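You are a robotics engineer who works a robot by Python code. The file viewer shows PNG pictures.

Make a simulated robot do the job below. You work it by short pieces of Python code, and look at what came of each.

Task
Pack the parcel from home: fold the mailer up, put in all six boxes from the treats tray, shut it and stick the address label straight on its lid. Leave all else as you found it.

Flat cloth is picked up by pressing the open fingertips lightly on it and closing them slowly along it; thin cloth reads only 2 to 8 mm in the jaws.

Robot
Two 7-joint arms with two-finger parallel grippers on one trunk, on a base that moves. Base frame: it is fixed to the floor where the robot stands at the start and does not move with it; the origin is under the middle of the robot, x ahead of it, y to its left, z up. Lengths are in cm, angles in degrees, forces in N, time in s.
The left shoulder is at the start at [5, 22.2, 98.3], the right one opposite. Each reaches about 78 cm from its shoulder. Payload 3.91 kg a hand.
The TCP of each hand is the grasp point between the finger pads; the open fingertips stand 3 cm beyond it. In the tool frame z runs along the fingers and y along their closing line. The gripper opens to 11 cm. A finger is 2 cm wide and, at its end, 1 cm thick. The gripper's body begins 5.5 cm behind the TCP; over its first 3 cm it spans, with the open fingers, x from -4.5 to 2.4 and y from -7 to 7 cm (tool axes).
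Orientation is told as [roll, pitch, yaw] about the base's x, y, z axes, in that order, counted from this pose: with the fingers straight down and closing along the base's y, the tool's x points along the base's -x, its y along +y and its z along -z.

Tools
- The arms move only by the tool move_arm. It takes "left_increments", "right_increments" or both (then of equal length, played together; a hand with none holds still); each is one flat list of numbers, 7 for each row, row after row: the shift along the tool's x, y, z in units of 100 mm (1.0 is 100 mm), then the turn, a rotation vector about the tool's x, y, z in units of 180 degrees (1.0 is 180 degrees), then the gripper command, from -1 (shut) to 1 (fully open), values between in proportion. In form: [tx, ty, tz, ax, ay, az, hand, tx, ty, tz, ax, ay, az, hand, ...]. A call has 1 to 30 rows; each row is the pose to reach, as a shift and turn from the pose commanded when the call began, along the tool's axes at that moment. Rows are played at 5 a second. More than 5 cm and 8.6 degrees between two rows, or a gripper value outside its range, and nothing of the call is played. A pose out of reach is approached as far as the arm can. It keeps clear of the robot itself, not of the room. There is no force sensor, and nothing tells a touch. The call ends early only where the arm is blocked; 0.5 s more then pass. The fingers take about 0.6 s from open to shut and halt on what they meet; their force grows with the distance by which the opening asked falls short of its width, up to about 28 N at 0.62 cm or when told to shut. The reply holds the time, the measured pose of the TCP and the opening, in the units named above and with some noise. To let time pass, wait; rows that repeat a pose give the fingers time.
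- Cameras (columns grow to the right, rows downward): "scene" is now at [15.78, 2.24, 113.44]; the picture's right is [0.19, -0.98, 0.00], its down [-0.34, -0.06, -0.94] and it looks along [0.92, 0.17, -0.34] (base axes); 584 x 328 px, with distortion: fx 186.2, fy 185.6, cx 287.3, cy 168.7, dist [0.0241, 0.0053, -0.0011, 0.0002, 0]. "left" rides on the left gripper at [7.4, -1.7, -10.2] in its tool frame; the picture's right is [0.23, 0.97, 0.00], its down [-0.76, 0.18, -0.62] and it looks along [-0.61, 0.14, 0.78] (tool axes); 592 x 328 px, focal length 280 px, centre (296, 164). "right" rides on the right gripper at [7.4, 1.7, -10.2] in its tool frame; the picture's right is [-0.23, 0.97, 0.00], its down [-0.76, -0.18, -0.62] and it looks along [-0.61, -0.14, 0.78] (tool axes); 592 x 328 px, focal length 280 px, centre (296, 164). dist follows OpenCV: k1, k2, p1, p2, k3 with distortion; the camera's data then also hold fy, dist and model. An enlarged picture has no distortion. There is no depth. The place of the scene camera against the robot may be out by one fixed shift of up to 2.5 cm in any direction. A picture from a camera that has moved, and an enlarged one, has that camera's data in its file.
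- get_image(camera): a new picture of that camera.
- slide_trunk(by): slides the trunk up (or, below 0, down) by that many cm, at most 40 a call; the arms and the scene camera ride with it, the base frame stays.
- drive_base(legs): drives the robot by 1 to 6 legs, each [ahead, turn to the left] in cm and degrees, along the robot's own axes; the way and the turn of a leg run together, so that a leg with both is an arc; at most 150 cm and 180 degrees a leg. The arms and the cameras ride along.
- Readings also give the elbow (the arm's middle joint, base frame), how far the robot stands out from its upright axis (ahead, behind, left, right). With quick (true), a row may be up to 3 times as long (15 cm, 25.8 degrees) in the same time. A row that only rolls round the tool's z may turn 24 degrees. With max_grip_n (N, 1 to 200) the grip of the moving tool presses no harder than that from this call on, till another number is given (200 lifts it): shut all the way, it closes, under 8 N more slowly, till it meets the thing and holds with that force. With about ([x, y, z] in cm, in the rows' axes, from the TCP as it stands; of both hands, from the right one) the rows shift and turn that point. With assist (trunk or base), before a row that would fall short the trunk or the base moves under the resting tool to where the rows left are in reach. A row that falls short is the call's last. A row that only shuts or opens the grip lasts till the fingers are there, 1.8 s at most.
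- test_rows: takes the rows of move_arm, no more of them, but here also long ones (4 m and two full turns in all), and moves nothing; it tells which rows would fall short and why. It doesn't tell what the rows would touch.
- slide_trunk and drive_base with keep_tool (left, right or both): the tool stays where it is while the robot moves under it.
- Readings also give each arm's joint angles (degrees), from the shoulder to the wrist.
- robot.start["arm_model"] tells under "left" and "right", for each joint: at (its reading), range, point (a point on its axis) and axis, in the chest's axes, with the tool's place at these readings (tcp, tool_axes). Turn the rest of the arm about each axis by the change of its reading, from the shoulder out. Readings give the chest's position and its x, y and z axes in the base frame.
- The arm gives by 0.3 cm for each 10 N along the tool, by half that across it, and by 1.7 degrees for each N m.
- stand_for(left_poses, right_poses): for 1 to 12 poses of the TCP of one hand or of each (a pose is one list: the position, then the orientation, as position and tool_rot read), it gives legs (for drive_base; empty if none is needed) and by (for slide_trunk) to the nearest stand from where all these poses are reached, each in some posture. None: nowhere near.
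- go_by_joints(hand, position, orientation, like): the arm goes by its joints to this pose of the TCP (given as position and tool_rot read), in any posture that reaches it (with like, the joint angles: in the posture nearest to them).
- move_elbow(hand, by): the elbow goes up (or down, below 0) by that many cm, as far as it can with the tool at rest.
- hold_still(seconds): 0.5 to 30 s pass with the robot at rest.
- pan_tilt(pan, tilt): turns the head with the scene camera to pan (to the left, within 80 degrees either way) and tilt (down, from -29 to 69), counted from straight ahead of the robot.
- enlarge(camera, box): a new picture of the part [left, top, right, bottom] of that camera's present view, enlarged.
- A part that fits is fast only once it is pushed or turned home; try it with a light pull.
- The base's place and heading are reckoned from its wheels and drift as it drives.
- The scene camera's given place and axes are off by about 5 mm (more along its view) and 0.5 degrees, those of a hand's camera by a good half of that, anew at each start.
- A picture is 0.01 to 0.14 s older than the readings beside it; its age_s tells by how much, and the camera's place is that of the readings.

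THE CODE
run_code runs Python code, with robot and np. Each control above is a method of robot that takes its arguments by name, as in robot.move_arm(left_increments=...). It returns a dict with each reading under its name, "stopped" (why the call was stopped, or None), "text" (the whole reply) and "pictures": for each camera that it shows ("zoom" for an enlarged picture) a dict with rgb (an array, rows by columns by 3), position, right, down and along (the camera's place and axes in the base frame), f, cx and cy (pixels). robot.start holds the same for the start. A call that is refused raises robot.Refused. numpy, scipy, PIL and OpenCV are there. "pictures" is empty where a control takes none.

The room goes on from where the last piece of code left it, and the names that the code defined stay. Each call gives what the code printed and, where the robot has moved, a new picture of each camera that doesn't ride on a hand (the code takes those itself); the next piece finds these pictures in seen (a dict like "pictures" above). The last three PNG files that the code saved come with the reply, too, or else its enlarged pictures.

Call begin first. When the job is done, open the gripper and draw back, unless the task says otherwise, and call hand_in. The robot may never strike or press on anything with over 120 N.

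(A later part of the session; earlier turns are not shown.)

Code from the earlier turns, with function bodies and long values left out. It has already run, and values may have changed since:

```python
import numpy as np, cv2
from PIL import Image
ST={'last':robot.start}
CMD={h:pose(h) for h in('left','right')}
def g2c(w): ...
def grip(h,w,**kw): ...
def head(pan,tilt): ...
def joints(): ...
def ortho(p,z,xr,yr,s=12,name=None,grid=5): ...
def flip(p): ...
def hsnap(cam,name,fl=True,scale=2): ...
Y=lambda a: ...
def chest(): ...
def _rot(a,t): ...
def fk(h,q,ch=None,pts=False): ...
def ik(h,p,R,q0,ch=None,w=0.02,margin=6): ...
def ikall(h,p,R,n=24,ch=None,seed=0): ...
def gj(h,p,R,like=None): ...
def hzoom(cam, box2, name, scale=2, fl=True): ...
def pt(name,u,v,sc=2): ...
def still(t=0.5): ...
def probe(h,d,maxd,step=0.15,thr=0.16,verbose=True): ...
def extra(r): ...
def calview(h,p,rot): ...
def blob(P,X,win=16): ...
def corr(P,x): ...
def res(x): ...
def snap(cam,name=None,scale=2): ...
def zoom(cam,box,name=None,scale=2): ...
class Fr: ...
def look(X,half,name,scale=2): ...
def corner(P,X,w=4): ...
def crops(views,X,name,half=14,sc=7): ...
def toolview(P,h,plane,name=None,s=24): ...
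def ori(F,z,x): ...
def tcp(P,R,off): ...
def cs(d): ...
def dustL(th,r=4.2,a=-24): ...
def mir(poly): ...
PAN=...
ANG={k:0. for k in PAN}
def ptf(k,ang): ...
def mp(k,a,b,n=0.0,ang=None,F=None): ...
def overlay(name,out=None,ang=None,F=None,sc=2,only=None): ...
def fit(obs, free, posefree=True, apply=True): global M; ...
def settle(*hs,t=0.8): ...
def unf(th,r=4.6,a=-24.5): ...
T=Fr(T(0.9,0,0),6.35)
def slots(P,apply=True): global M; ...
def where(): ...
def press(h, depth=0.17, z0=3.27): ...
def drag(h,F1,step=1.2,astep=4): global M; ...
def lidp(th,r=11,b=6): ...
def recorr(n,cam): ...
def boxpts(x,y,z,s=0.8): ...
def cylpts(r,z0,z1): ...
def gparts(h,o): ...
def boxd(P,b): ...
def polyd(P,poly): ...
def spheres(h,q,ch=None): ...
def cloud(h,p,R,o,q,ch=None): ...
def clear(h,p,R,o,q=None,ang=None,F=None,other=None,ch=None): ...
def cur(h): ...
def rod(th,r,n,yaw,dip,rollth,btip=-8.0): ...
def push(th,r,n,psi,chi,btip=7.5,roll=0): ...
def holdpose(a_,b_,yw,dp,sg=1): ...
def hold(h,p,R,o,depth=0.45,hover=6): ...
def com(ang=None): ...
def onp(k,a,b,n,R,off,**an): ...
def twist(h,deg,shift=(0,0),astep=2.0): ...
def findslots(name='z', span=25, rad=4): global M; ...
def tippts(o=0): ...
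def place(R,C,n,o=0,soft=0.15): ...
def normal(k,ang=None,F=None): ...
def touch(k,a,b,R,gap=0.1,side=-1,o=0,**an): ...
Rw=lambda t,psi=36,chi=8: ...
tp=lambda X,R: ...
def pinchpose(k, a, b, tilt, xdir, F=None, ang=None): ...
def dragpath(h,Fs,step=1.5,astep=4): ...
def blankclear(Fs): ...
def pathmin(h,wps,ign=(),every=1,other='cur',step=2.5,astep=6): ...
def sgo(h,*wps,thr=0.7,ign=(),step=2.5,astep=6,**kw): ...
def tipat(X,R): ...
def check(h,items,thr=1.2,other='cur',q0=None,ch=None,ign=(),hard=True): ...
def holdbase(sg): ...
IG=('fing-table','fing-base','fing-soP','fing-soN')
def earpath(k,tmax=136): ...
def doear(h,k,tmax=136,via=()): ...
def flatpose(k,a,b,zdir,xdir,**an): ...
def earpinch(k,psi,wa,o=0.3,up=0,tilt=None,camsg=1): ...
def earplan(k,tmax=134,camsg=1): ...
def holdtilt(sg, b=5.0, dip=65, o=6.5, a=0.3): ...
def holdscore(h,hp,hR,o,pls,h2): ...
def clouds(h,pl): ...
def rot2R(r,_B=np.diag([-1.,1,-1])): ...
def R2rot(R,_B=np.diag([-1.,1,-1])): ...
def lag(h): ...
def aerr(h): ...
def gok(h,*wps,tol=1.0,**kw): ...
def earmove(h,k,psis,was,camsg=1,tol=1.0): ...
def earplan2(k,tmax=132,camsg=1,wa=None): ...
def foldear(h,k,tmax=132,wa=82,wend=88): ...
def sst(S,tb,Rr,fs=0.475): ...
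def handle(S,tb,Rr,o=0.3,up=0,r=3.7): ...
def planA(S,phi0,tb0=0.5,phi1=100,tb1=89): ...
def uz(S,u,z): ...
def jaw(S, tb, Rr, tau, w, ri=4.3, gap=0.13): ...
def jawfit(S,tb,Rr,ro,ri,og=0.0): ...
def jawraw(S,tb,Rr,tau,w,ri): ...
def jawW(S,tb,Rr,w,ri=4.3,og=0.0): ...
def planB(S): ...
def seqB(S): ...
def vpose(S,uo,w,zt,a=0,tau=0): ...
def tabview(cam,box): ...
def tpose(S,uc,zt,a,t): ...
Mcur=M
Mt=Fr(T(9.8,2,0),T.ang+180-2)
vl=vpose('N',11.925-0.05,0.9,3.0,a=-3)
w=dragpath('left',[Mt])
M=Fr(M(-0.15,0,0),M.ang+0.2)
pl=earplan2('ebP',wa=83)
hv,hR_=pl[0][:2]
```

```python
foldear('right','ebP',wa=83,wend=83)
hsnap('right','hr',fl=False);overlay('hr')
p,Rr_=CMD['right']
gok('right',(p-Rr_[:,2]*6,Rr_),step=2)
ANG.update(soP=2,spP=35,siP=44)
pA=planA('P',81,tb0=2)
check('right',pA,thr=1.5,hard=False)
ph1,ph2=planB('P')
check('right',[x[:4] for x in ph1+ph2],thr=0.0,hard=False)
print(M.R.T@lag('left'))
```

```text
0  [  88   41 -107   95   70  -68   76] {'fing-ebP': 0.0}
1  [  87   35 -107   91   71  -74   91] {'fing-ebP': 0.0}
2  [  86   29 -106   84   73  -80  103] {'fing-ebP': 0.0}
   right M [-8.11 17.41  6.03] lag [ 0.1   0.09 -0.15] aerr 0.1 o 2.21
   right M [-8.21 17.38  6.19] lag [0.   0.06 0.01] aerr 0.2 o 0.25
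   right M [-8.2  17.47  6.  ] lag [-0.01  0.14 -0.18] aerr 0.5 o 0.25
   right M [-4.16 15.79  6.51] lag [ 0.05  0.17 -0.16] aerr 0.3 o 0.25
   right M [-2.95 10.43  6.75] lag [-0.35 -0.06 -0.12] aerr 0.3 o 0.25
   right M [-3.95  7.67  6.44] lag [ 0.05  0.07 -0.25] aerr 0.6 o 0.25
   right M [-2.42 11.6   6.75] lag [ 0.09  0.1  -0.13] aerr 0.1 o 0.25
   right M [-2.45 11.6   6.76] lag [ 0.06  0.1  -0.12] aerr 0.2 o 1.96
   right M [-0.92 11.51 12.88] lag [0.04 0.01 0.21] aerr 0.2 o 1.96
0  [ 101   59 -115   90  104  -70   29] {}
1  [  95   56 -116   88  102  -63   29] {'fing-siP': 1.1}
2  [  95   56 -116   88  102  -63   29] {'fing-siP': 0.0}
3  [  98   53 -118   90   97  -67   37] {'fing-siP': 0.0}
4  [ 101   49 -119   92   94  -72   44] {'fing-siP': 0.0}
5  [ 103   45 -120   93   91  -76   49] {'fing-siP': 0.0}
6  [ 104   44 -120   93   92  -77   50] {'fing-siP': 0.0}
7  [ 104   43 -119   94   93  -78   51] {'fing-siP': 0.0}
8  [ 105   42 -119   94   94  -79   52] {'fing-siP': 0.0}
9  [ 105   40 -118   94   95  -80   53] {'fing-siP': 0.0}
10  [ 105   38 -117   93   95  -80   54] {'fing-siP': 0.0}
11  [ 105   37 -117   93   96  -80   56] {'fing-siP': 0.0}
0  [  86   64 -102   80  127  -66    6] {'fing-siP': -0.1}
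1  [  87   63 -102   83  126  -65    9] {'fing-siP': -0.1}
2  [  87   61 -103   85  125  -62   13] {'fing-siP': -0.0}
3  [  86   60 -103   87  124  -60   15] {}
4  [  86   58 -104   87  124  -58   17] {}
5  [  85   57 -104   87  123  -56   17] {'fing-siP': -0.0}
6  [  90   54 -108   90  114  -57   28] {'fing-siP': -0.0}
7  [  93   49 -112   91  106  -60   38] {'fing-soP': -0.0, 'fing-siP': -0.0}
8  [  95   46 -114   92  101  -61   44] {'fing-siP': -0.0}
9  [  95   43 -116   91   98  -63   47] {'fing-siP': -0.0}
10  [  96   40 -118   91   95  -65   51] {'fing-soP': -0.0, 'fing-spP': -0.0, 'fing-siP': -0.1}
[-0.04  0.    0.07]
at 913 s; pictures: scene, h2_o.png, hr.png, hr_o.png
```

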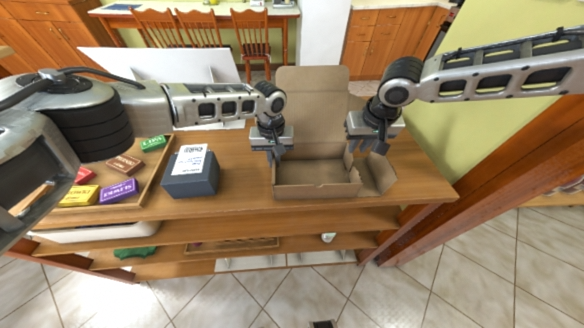

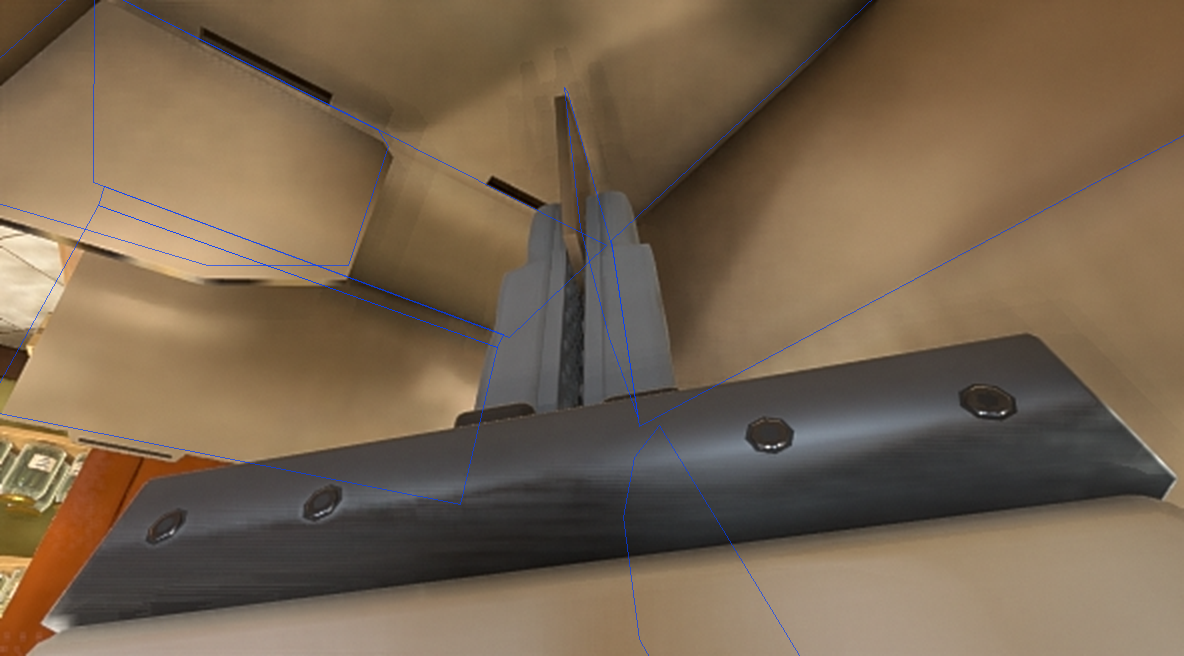

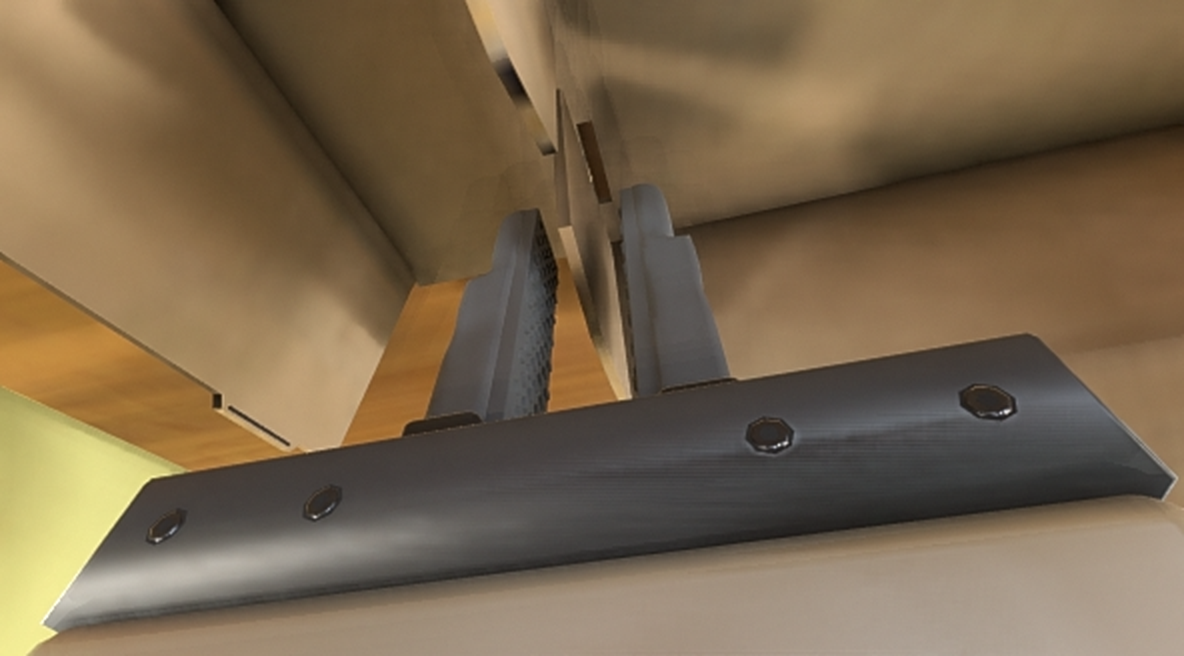

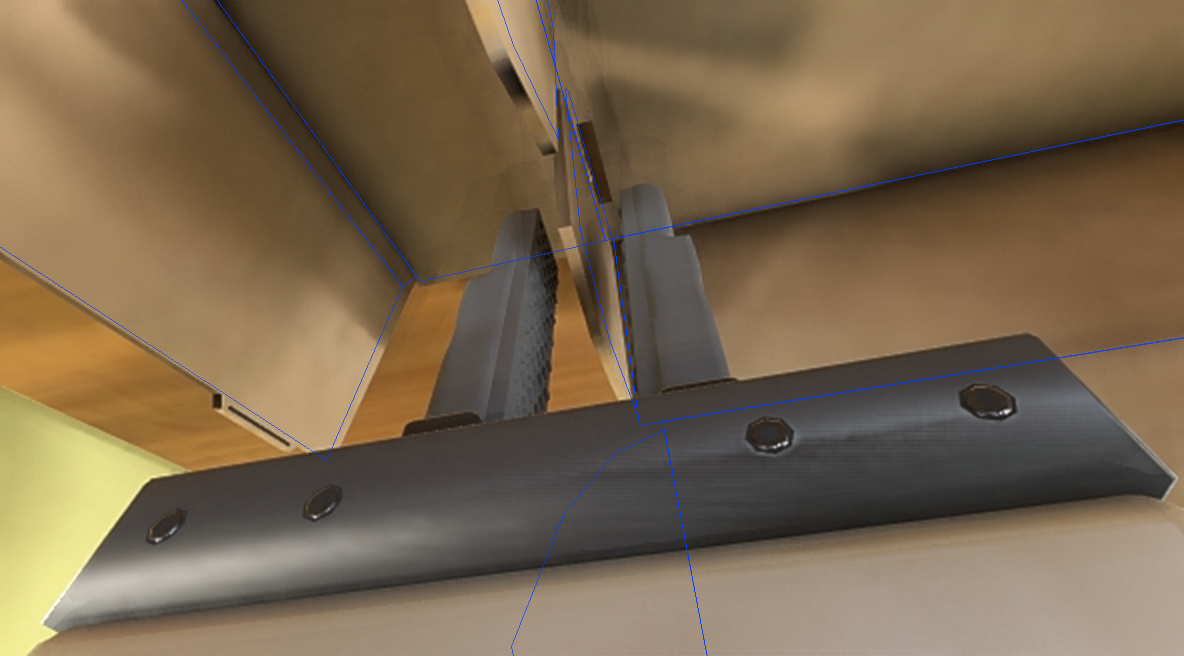

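```python
p,Rr_=CMD['right']
sgo('right',(p+np.array([0,0,4]),Rr_),(pA[0][0]+np.array([0,0,5]),pA[0][1],g2c(2.5)),ign=IG)
gok('left',(None,None,g2c(2.6)),max_grip_n=200);still()
p,Rl_=CMD['left']
gok('left',(p+np.array([0,0,8]),Rl_),step=2)
hp,hR=holdtilt(1,b=0,dip=68,a=-0.5)
sgo('left',(p+np.array([0,0,11])+M.R@np.array([4,0,0]),Rl_),(hp+[0,0,13],hR,g2c(6.5)),(hp+[0,0,5],hR),ign=IG)
hold('left',hp,hR,6.5,depth=0.5,hover=3)
sgo('right',pA[0][:2],ign=IG)
settle('right')
look(M(0,12,5),22,'z1');overlay('z1')
hsnap('right','hr',fl=False);overlay('hr')
hsnap('left','hl',fl=True);overlay('hl');overlay('hr');overlay('z1')
```

```text
path right 6 {} ik 0.0 [ 108   59 -114   90  107  -76   29]
r [72.93, -42.07, 101.33] [9.5, -0.1, 4.7] o=2.47 t=914.7 err [[-0.23, 0.02, -0.05]]
   left M [ -3.01 -11.5    5.79] lag [-0.12 -0.08 -0.21] aerr 0.4 o 2.63
   left M [ -2.78 -11.43  13.69] lag [ 0.11 -0.02 -0.31] aerr 0.4 o 2.63
  path left 22 {} ik 0.0 [ 77   1 -93  62  93 -62 -34]
l [71.97, -20.57, 92.17] [-0.4, -21.9, -85.4] o=6.51 t=921.8 err [[0.03, -0.07, -0.21]]
hold left lag [0.13 0.05 0.68] height 0.18
  path right 2 {} ik 0.0 [  99   58 -115   88  104  -68   28]
r [73.24, -42.11, 96.33] [9.4, -0.2, 4.7] o=2.47 t=926.7 err [[0.08, -0.02, -0.05]]
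at 927 s; pictures: scene, hl_o.png, hr_o.png, z1_o.png
```

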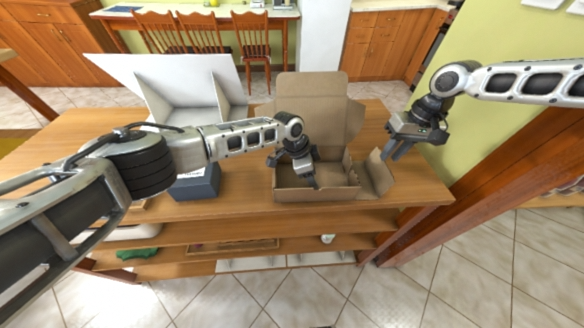

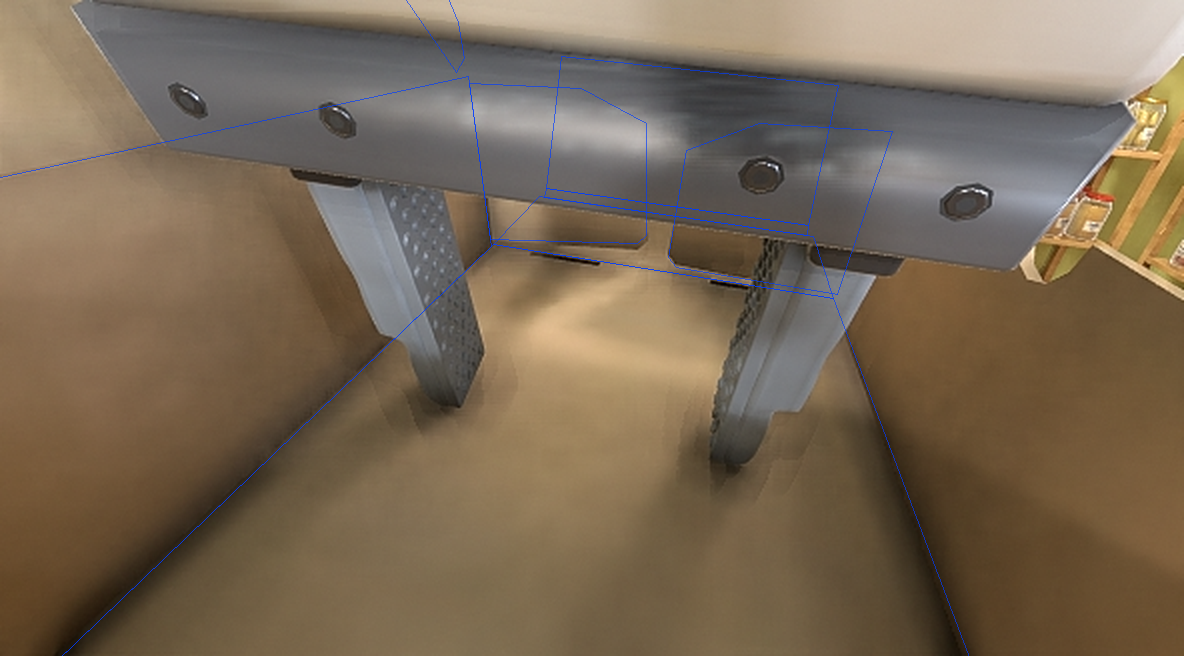

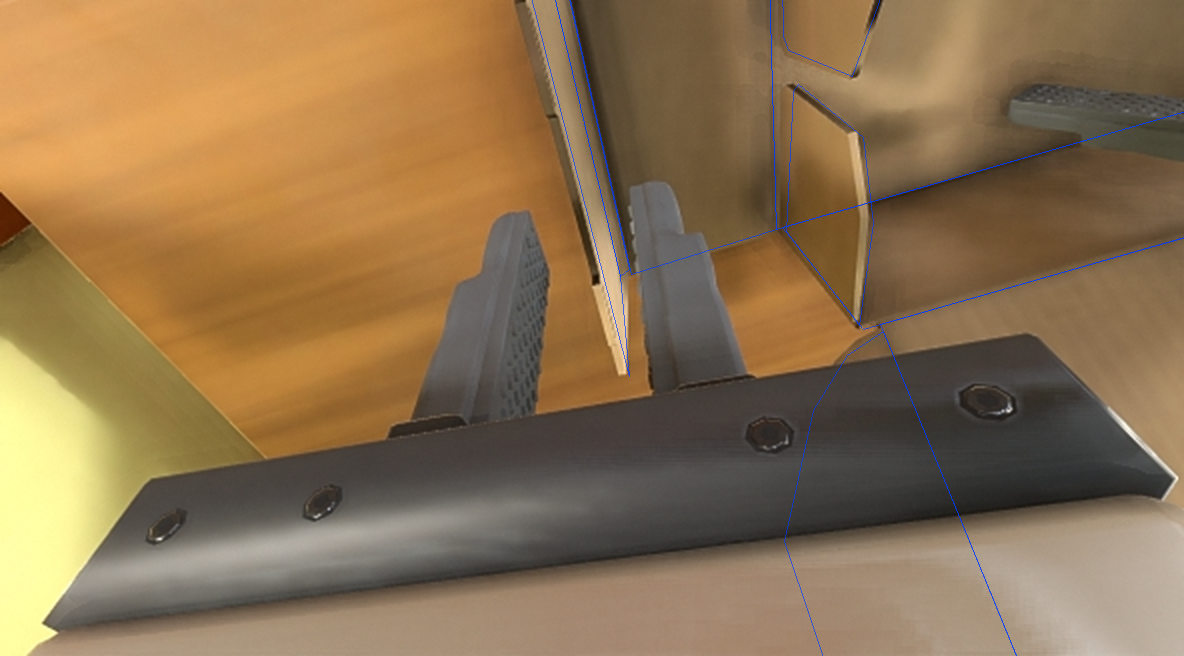

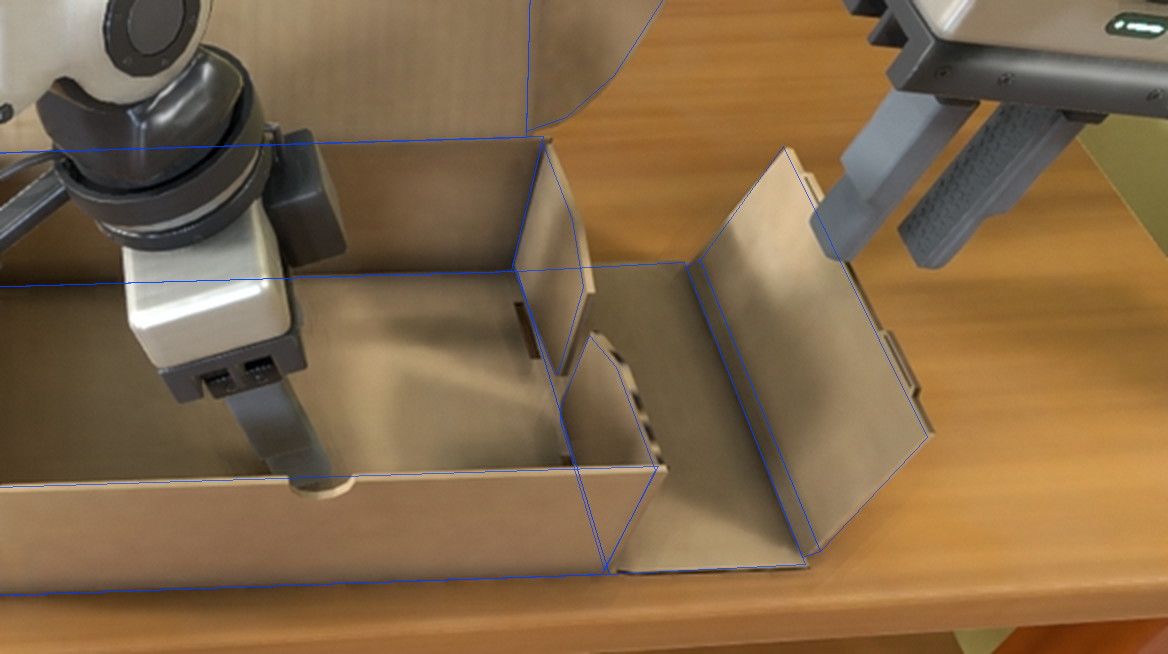

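```python
M=Fr(M(0,0.1,0),M.ang)
pA=planA('P',80.5,tb0=1)
gok('right',pA[0][:2],pA[1][:2],step=2);settle('right')
gok('right',(pA[1][0],pA[1][1],-1),max_grip_n=20);still(0.6)
assert ST['last']['right_opening']>0.1
gok('right',*[x[:2] for x in pA[2:7]],step=0.7,astep=4);print(lag('left'))
gok('right',*[x[:2] for x in pA[7:]],step=0.7,astep=4);still();print(lag('right'),lag('left'))
look(M(0,12,5),22,'z2');overlay('z2',ang={**ANG,**pA[-1][3]})
gok('right',*[handle('P',t,100-t)[:2] for t in (80,70,60,55)],step=0.8,astep=4);still()
gok('right',(None,None,g2c(3.0)),max_grip_n=200);still()
p,Rr_=CMD['right']
gok('right',(p-Rr_[:,2]*5,Rr_),step=2);settle('right')
ANG.update(sst('P',54,39))
look(M(0,12,5),22,'z1');overlay('z1')
hsnap('right','hr',fl=False);overlay('hr');overlay('z1');overlay('z2',ang={**ANG,**pA[-1][3]})
```

```text
right M [ 0.02 21.19  7.08] lag [ 0.02  0.58 -0.19] aerr 0.4 o 2.47
   right M [ 0.11 20.38  7.34] lag [ 0.11 -0.23  0.07] aerr 0.6 o 0.23
   right M [-0.02 16.09 11.85] lag [-0.02 -0.3  -0.12] aerr 0.7 o 0.26
[ 0.19 -0.05  0.63]
   right M [-0.03 10.64 14.48] lag [-0.03 -0.08 -0.1 ] aerr 0.6 o 0.26
[ 0.01  0.1  -0.1 ] [ 0.18 -0.06  0.63]
   right M [ 0.02 14.69 13.28] lag [ 0.02 -0.23  0.02] aerr 0.7 o 0.26
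   right M [ 0.15 14.83 13.2 ] lag [ 0.15 -0.09 -0.06] aerr 0.6 o 3.02
   right M [ 0.09 13.6  18.27] lag [ 0.09 -0.45  0.09] aerr 0.7 o 3.02
at 942 s; pictures: scene, hr_o.png, z1_o.png, z2_o.png
```

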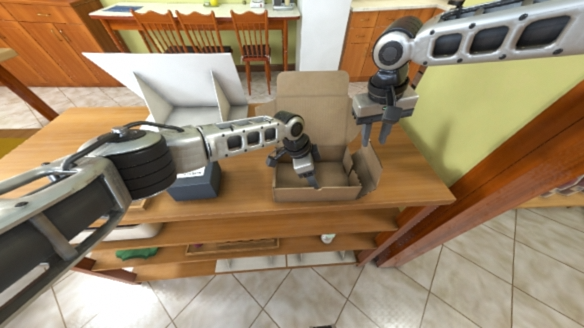

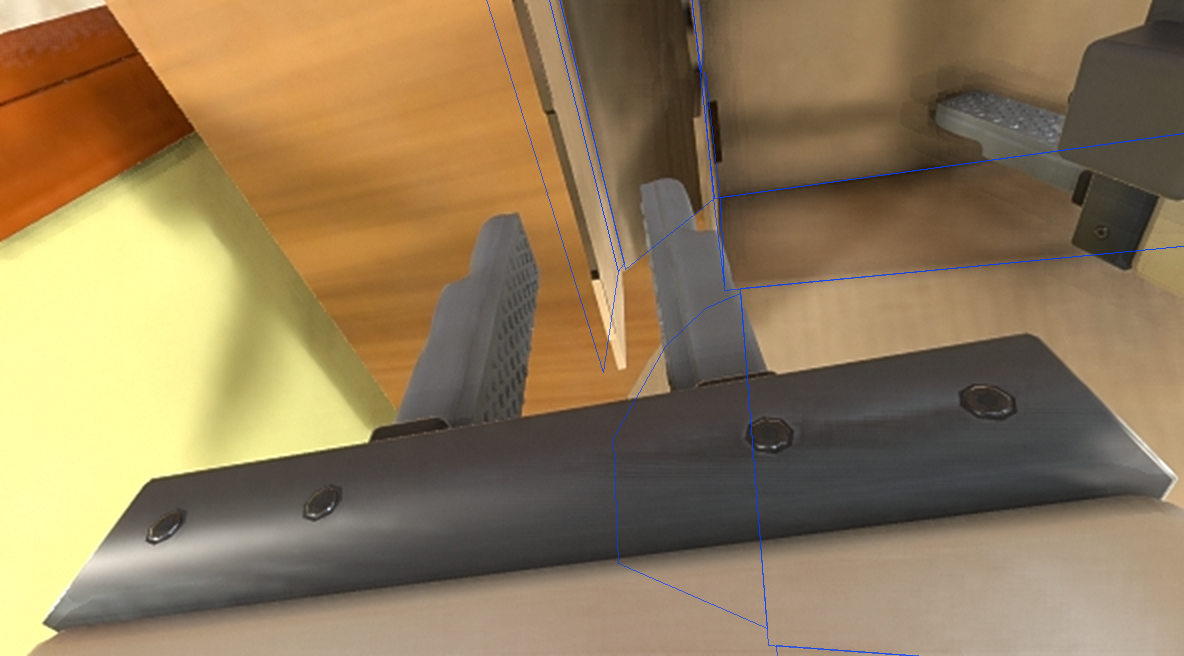

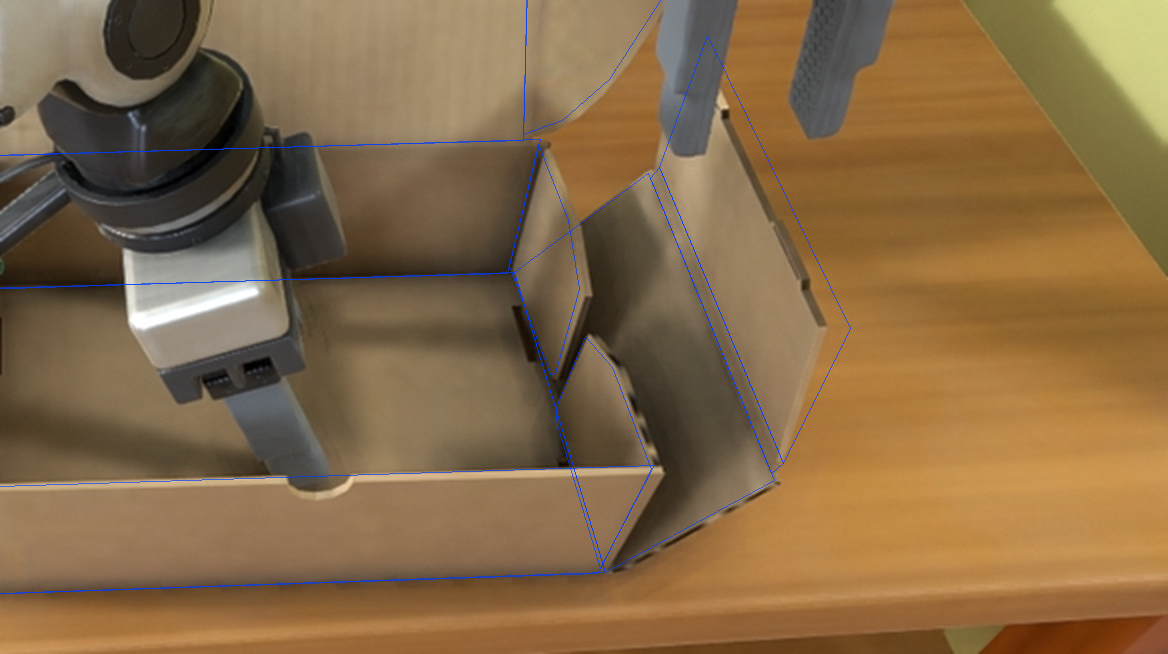

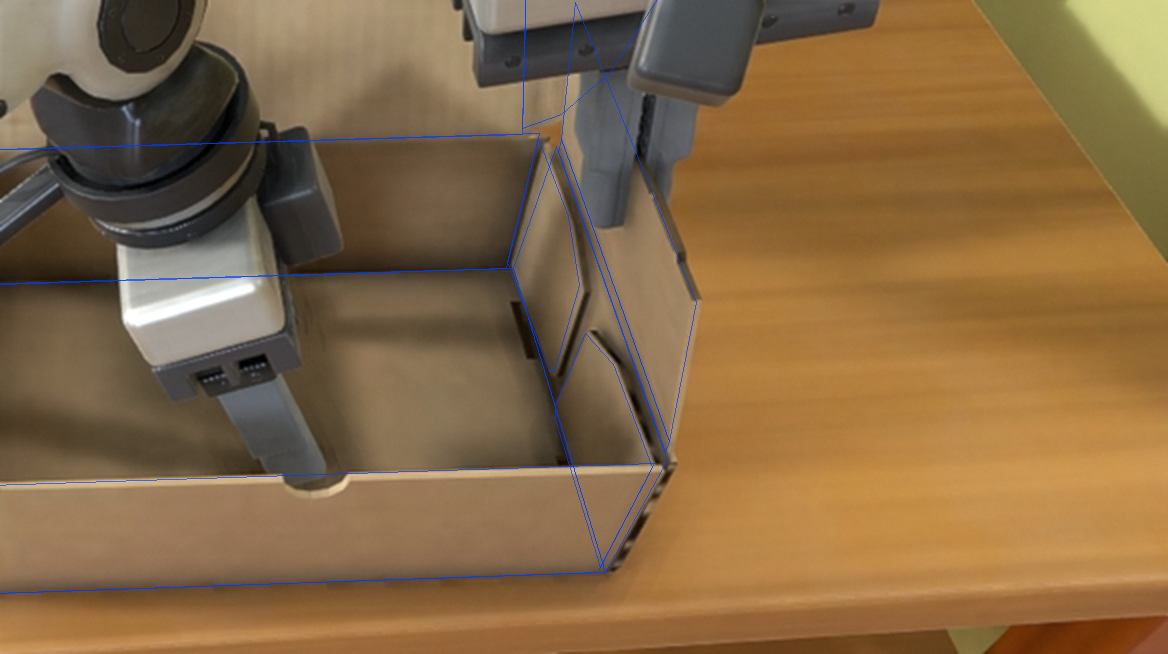

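```python
ANG.update(sst('P',54,46))
ph1=[jaw('P',tb,Rr,35,5.4) for tb,Rr in [(54,46),(62,53),(70,62),(76,71),(80,81),(82,88)]]
_,ph2=planB('P')
offP=M.R@np.array([0,0.25,0])
st=jaw('P',54,46,35,5.4,gap=1.4)
p,Rr_=CMD['right']
sgo('right',(p+np.array([0,0,2]),Rr_),(st[0]+np.array([0,0,6.5])+M.R@np.array([0,1,0]),st[1],g2c(5.4)),st[:2],ign=IG,thr=0.6)
settle('right')
gok('right',*[x[:2] for x in ph1[:5]],step=0.7,astep=4);still()
look(M(0,12,5),18,'z2');overlay('z2',ang={**ANG,**ph1[4][3]})
gok('right',(ph1[5][0]+offP*0.5,ph1[5][1]),(ph2[0][0]+offP,ph2[0][1],g2c(5.05)),step=0.6,astep=3)
gok('right',(ph2[1][0]+offP,ph2[1][1]),step=0.5,astep=3);still()
print(M.R.T@lag('right'),lag('left'))
look(M(0,12,5),18,'z1');overlay('z1',ang={**ANG,**ph2[1][3]});overlay('z2',ang={**ANG,**ph1[4][3]})
hsnap('right','hr',fl=False)
```

```text
path right 12 {'fing-siP': (1.2, 11)} ik 0.0 [  88   63 -108   78  131  -65    2]
r [73.26, -42.4, 95.43] [34.5, 0.4, 5.0] o=5.47 t=944.5 err [[0.09, -0.07, 0.01]]
   right M [ 0.09 13.04 10.17] lag [0.09 0.21 0.04] aerr 0.5 o 5.44
   right M [-0.03 11.86  9.47] lag [-0.03  0.23  0.06] aerr 0.5 o 5.07
   right M [-0.07 10.93  9.03] lag [-0.07  0.06  0.04] aerr 0.5 o 5.07
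[-0.07  0.08  0.02] [ 0.17 -0.06  0.63]
at 953 s; pictures: scene, z1_o.png, z2_o.png, hr.png
```

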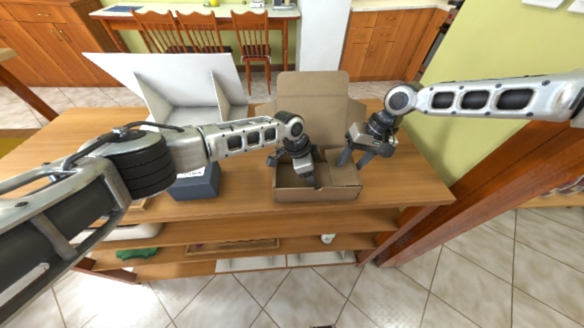

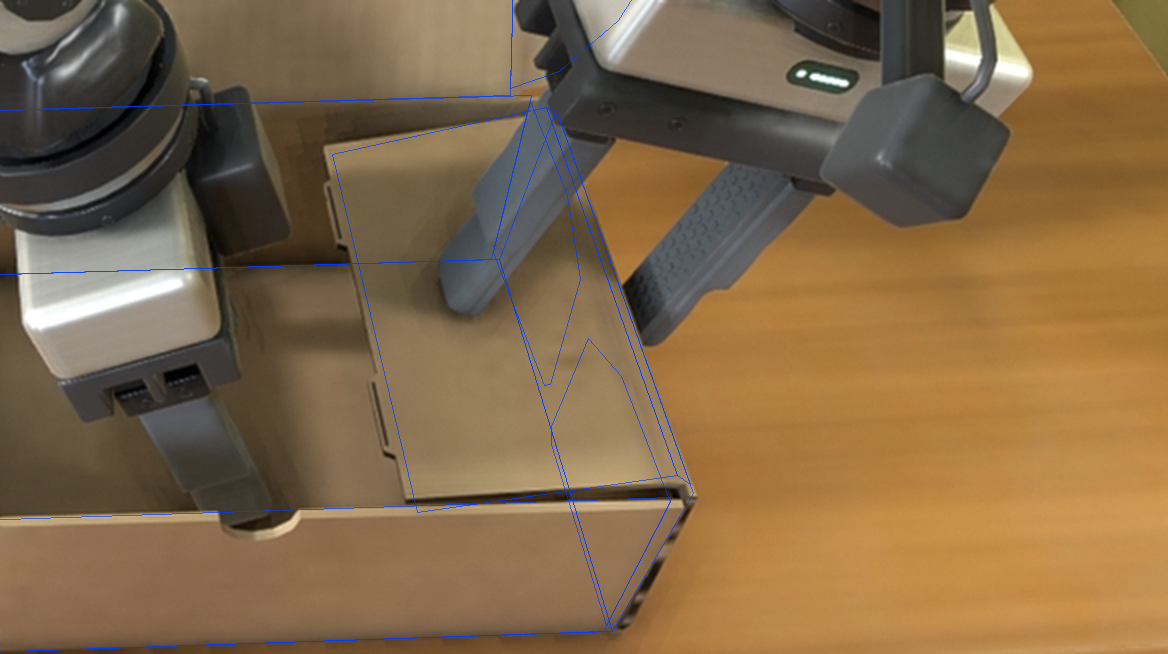

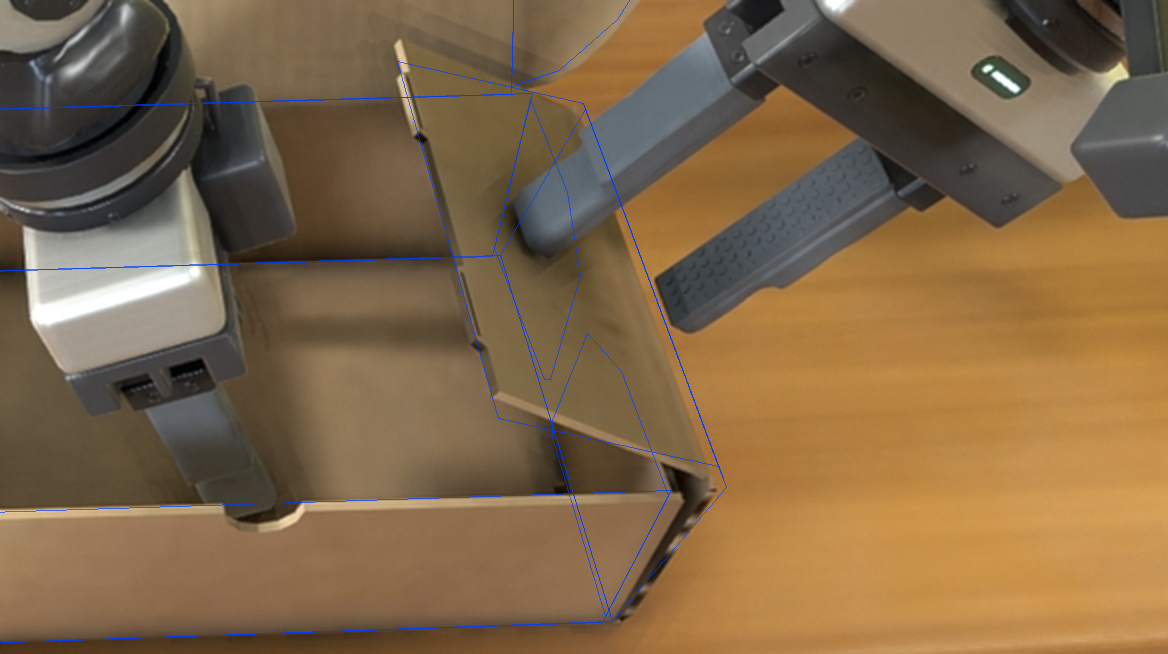

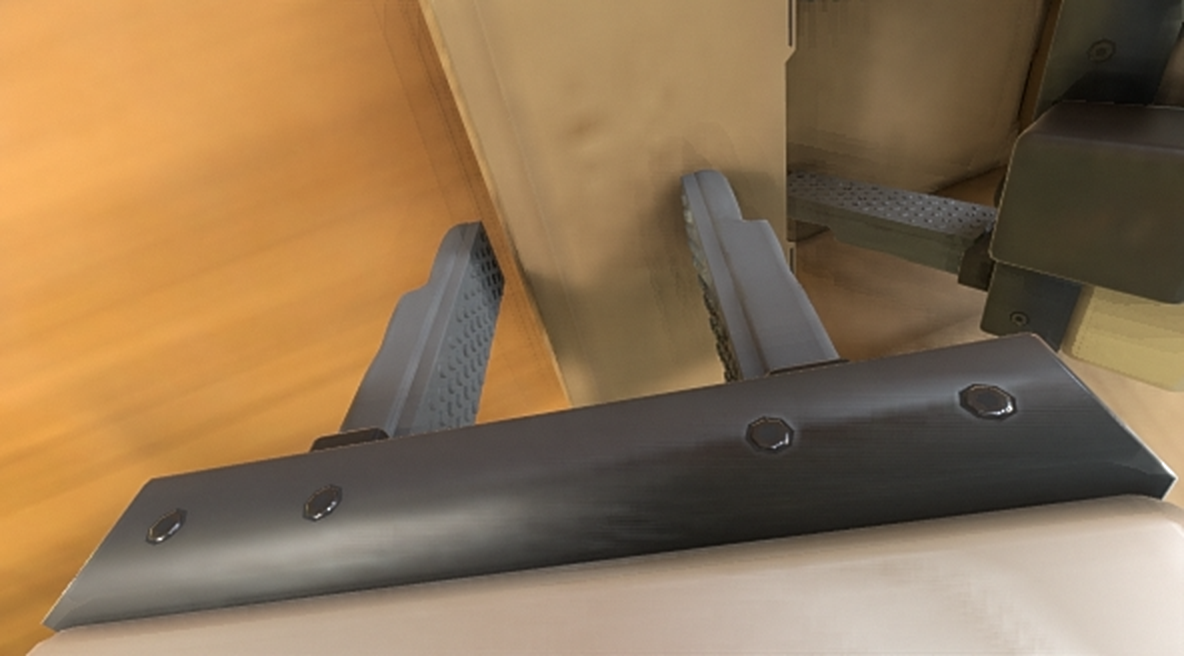

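```python
for w_,tau,zt in [(4.7,10,5.0),(4.3,5,4.2),(3.8,0,3.5),(3.2,0,2.9),(2.6,0,2.4),(2.0,0,2.0),(1.5,0,1.7)]:
    v=vpose('P',12.25 if w_>2.2 else 12.15,w_,zt,tau=tau)
    gok('right',(v[0],v[1],None,2),step=0.5,astep=3,tol=1.2)
    gok('right',(v[0],v[1],v[2],2),tol=1.2)
still()
print(M.R.T@lag('right'),lag('left'))
zoom('left',[240,175,360,243],'hz');Image.open('hz.png').rotate(180).save('hz.png')
look(M(0,12,5),14,'z1')
```

```text
right M [-0.01 10.53  8.49] lag [-0.01  0.07  0.13] aerr 0.5 o 5.07
   right M [-0.1  10.58  8.31] lag [-0.1   0.13 -0.05] aerr 0.5 o 4.68
   right M [ 0.07 10.41  7.59] lag [0.07 0.04 0.21] aerr 0.6 o 4.7
   right M [ 0.08 10.42  7.54] lag [0.08 0.05 0.16] aerr 0.7 o 4.32
   right M [ 0.17 10.42  6.62] lag [0.17 0.07 0.12] aerr 0.6 o 4.31
   right M [ 0.16 10.43  6.59] lag [0.16 0.08 0.09] aerr 0.4 o 3.87
   right M [ 0.07 10.83  5.88] lag [ 0.07  0.18 -0.02] aerr 0.4 o 3.83
   right M [ 0.06 10.79  5.85] lag [ 0.06  0.14 -0.05] aerr 0.5 o 3.19
   right M [ 0.09 11.01  5.43] lag [0.09 0.06 0.03] aerr 0.7 o 3.18
   right M [ 0.13 10.97  5.41] lag [0.13 0.02 0.01] aerr 0.9 o 2.63
   right M [ 0.12 10.98  5.38] lag [ 0.12 -0.17  0.38] aerr 1.0 o 2.68
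   right M [ 0.14 11.01  5.39] lag [ 0.14 -0.14  0.39] aerr 1.4 o 2.33
   right M [ 0.13 11.02  5.39] lag [ 0.13 -0.38  0.69] aerr 1.4 o 2.33
   right M [ 0.16 11.1   5.24] lag [ 0.16 -0.3   0.54] aerr 1.6 o 2.19
[ 0.16 -0.3   0.54] [ 0.16 -0.06  0.63]
at 964 s; pictures: scene, hz.png, z1.png
```

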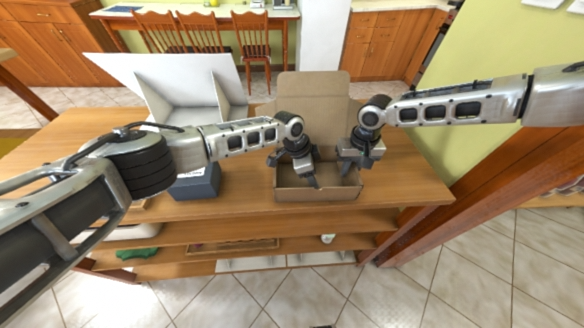

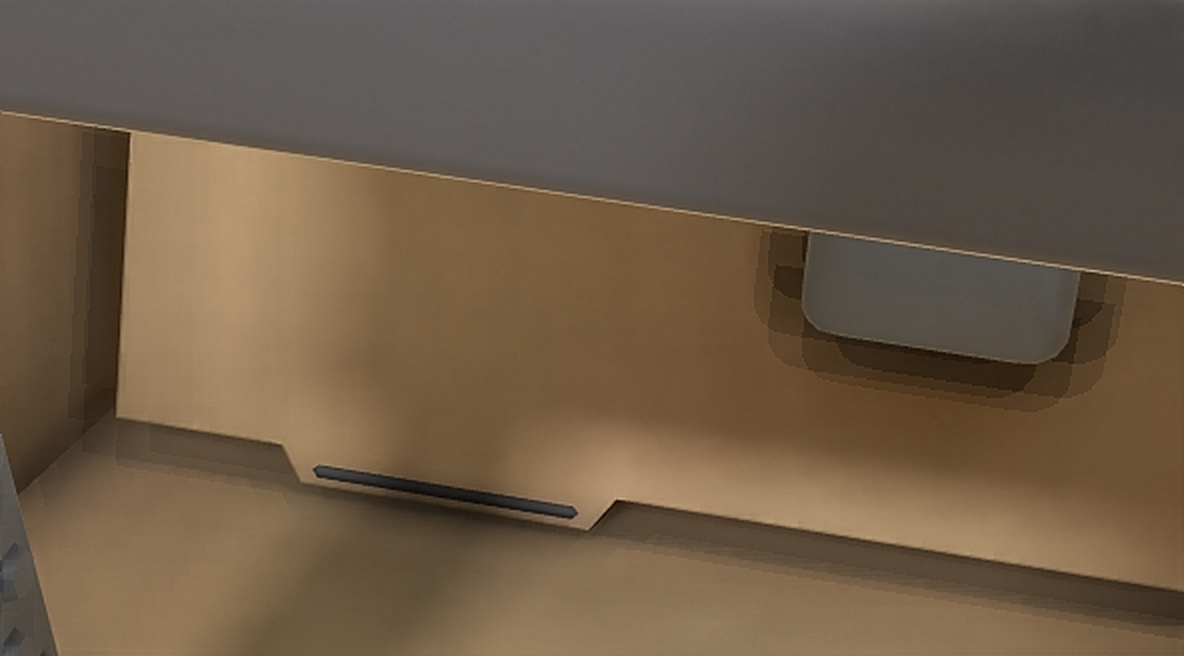

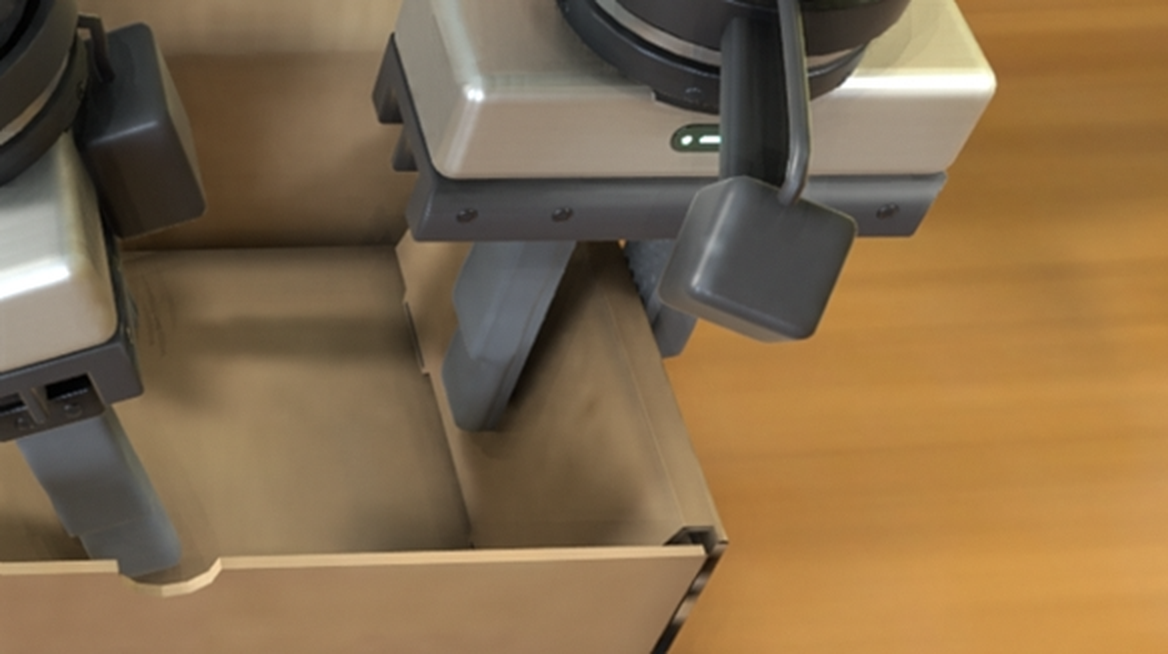

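```python
def tabP(): return zoom('left',[240,190,340,246])['rgb'][::-1,::-1]
v=vpose('P',12.2,2.3,2.4)
gok('right',(v[0],v[1],v[2],3),tol=1.2);still()
ims=[tabP()]
for w_,zt,uo in [(1.9,2.55,12.2),(1.5,2.6,12.15)]:
    v=vpose('P',uo,w_,zt)
    gok('right',(v[0],v[1],v[2],3),tol=1.2);still()
    print(M.R.T@lag('right'),ST['last']['right_opening']);ims.append(tabP())
Image.fromarray(np.vstack([i[100:328] for i in ims])).resize((1184,1368)).save('tabs.png')
look(M(0,12,5),14,'z1')
```

```text
right M [ 0.14 11.36  5.12] lag [ 0.14  0.31 -0.28] aerr 0.8 o 2.33
   right M [ 0.06 11.32  5.51] lag [ 0.06  0.07 -0.04] aerr 0.9 o 2.08
[ 0.07  0.08 -0.04] 2.09
   right M [ 0.05 11.48  5.58] lag [ 0.05  0.08 -0.02] aerr 0.9 o 1.81
[ 0.04  0.1  -0.02] 1.81
at 969 s; pictures: scene, tabs.png, z1.png
```

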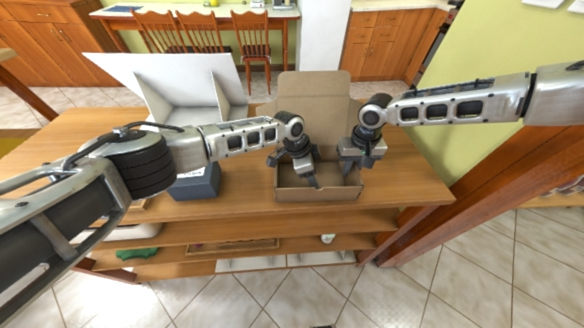

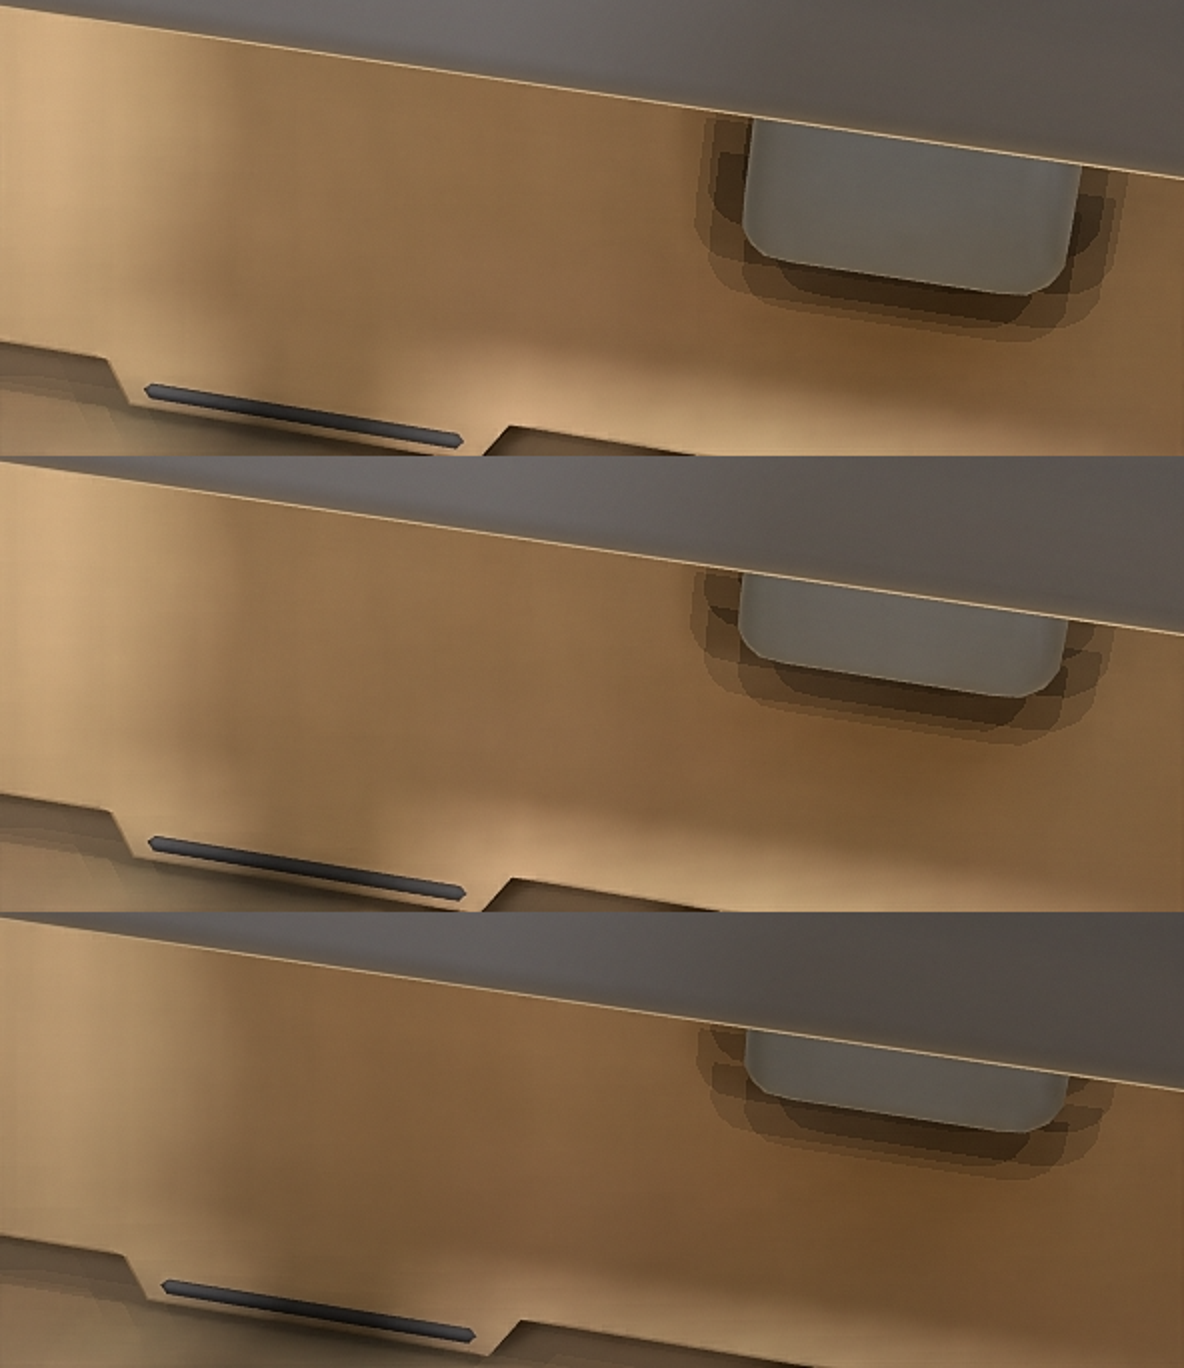

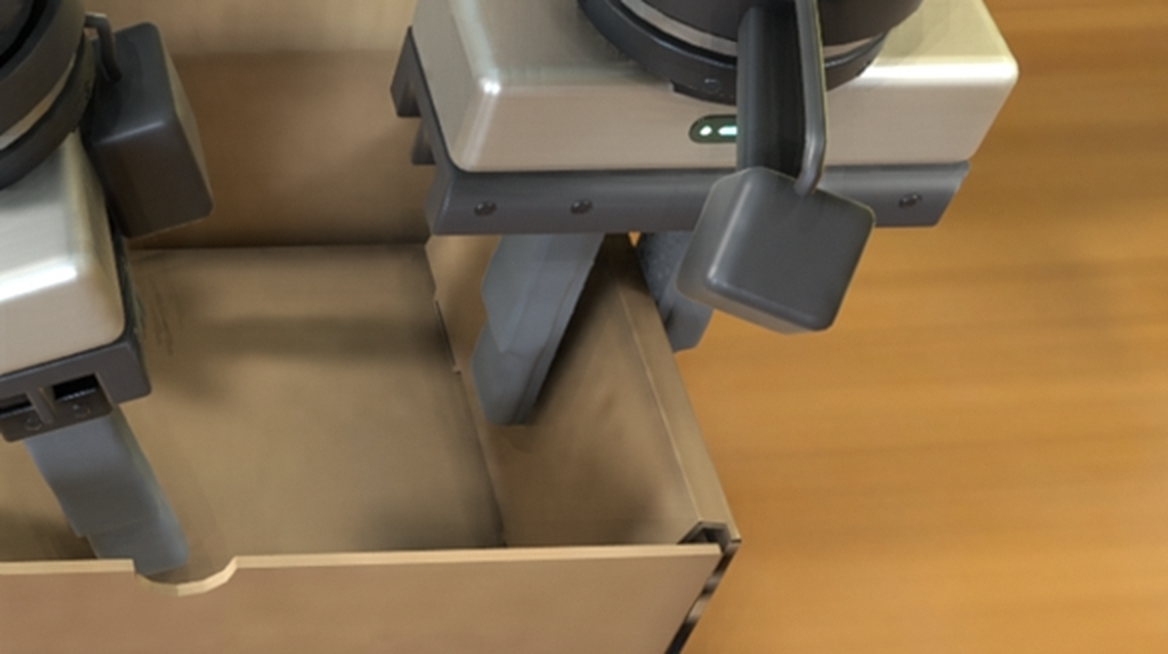

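```python
def tabP(): return zoom('left',[240,180,340,236])['rgb'][::-1,::-1]
ims=[]
for w_,uc,zt in [(1.1,11.4,2.7),(0.6,11.47,2.7)]:
    v=vpose('P',uc+0.5,1.0,zt)
    gok('right',(v[0],v[1],g2c(w_),3),tol=1.2);still()
    print(M.R.T@lag('right'),ST['last']['right_opening']);ims.append(tabP())
Image.fromarray(np.vstack([i[80:328] for i in ims])).resize((1184,992)).save('tabs.png')
look(M(0,12,5),14,'z1')
```

```text
right M [ 0.15 11.58  5.75] lag [0.15 0.18 0.05] aerr 0.7 o 1.51
[0.15 0.18 0.05] 1.5
   right M [ 0.15 11.6   5.75] lag [0.15 0.13 0.05] aerr 0.7 o 1.47
[0.15 0.14 0.05] 1.47
at 972 s; pictures: scene, tabs.png, z1.png
```

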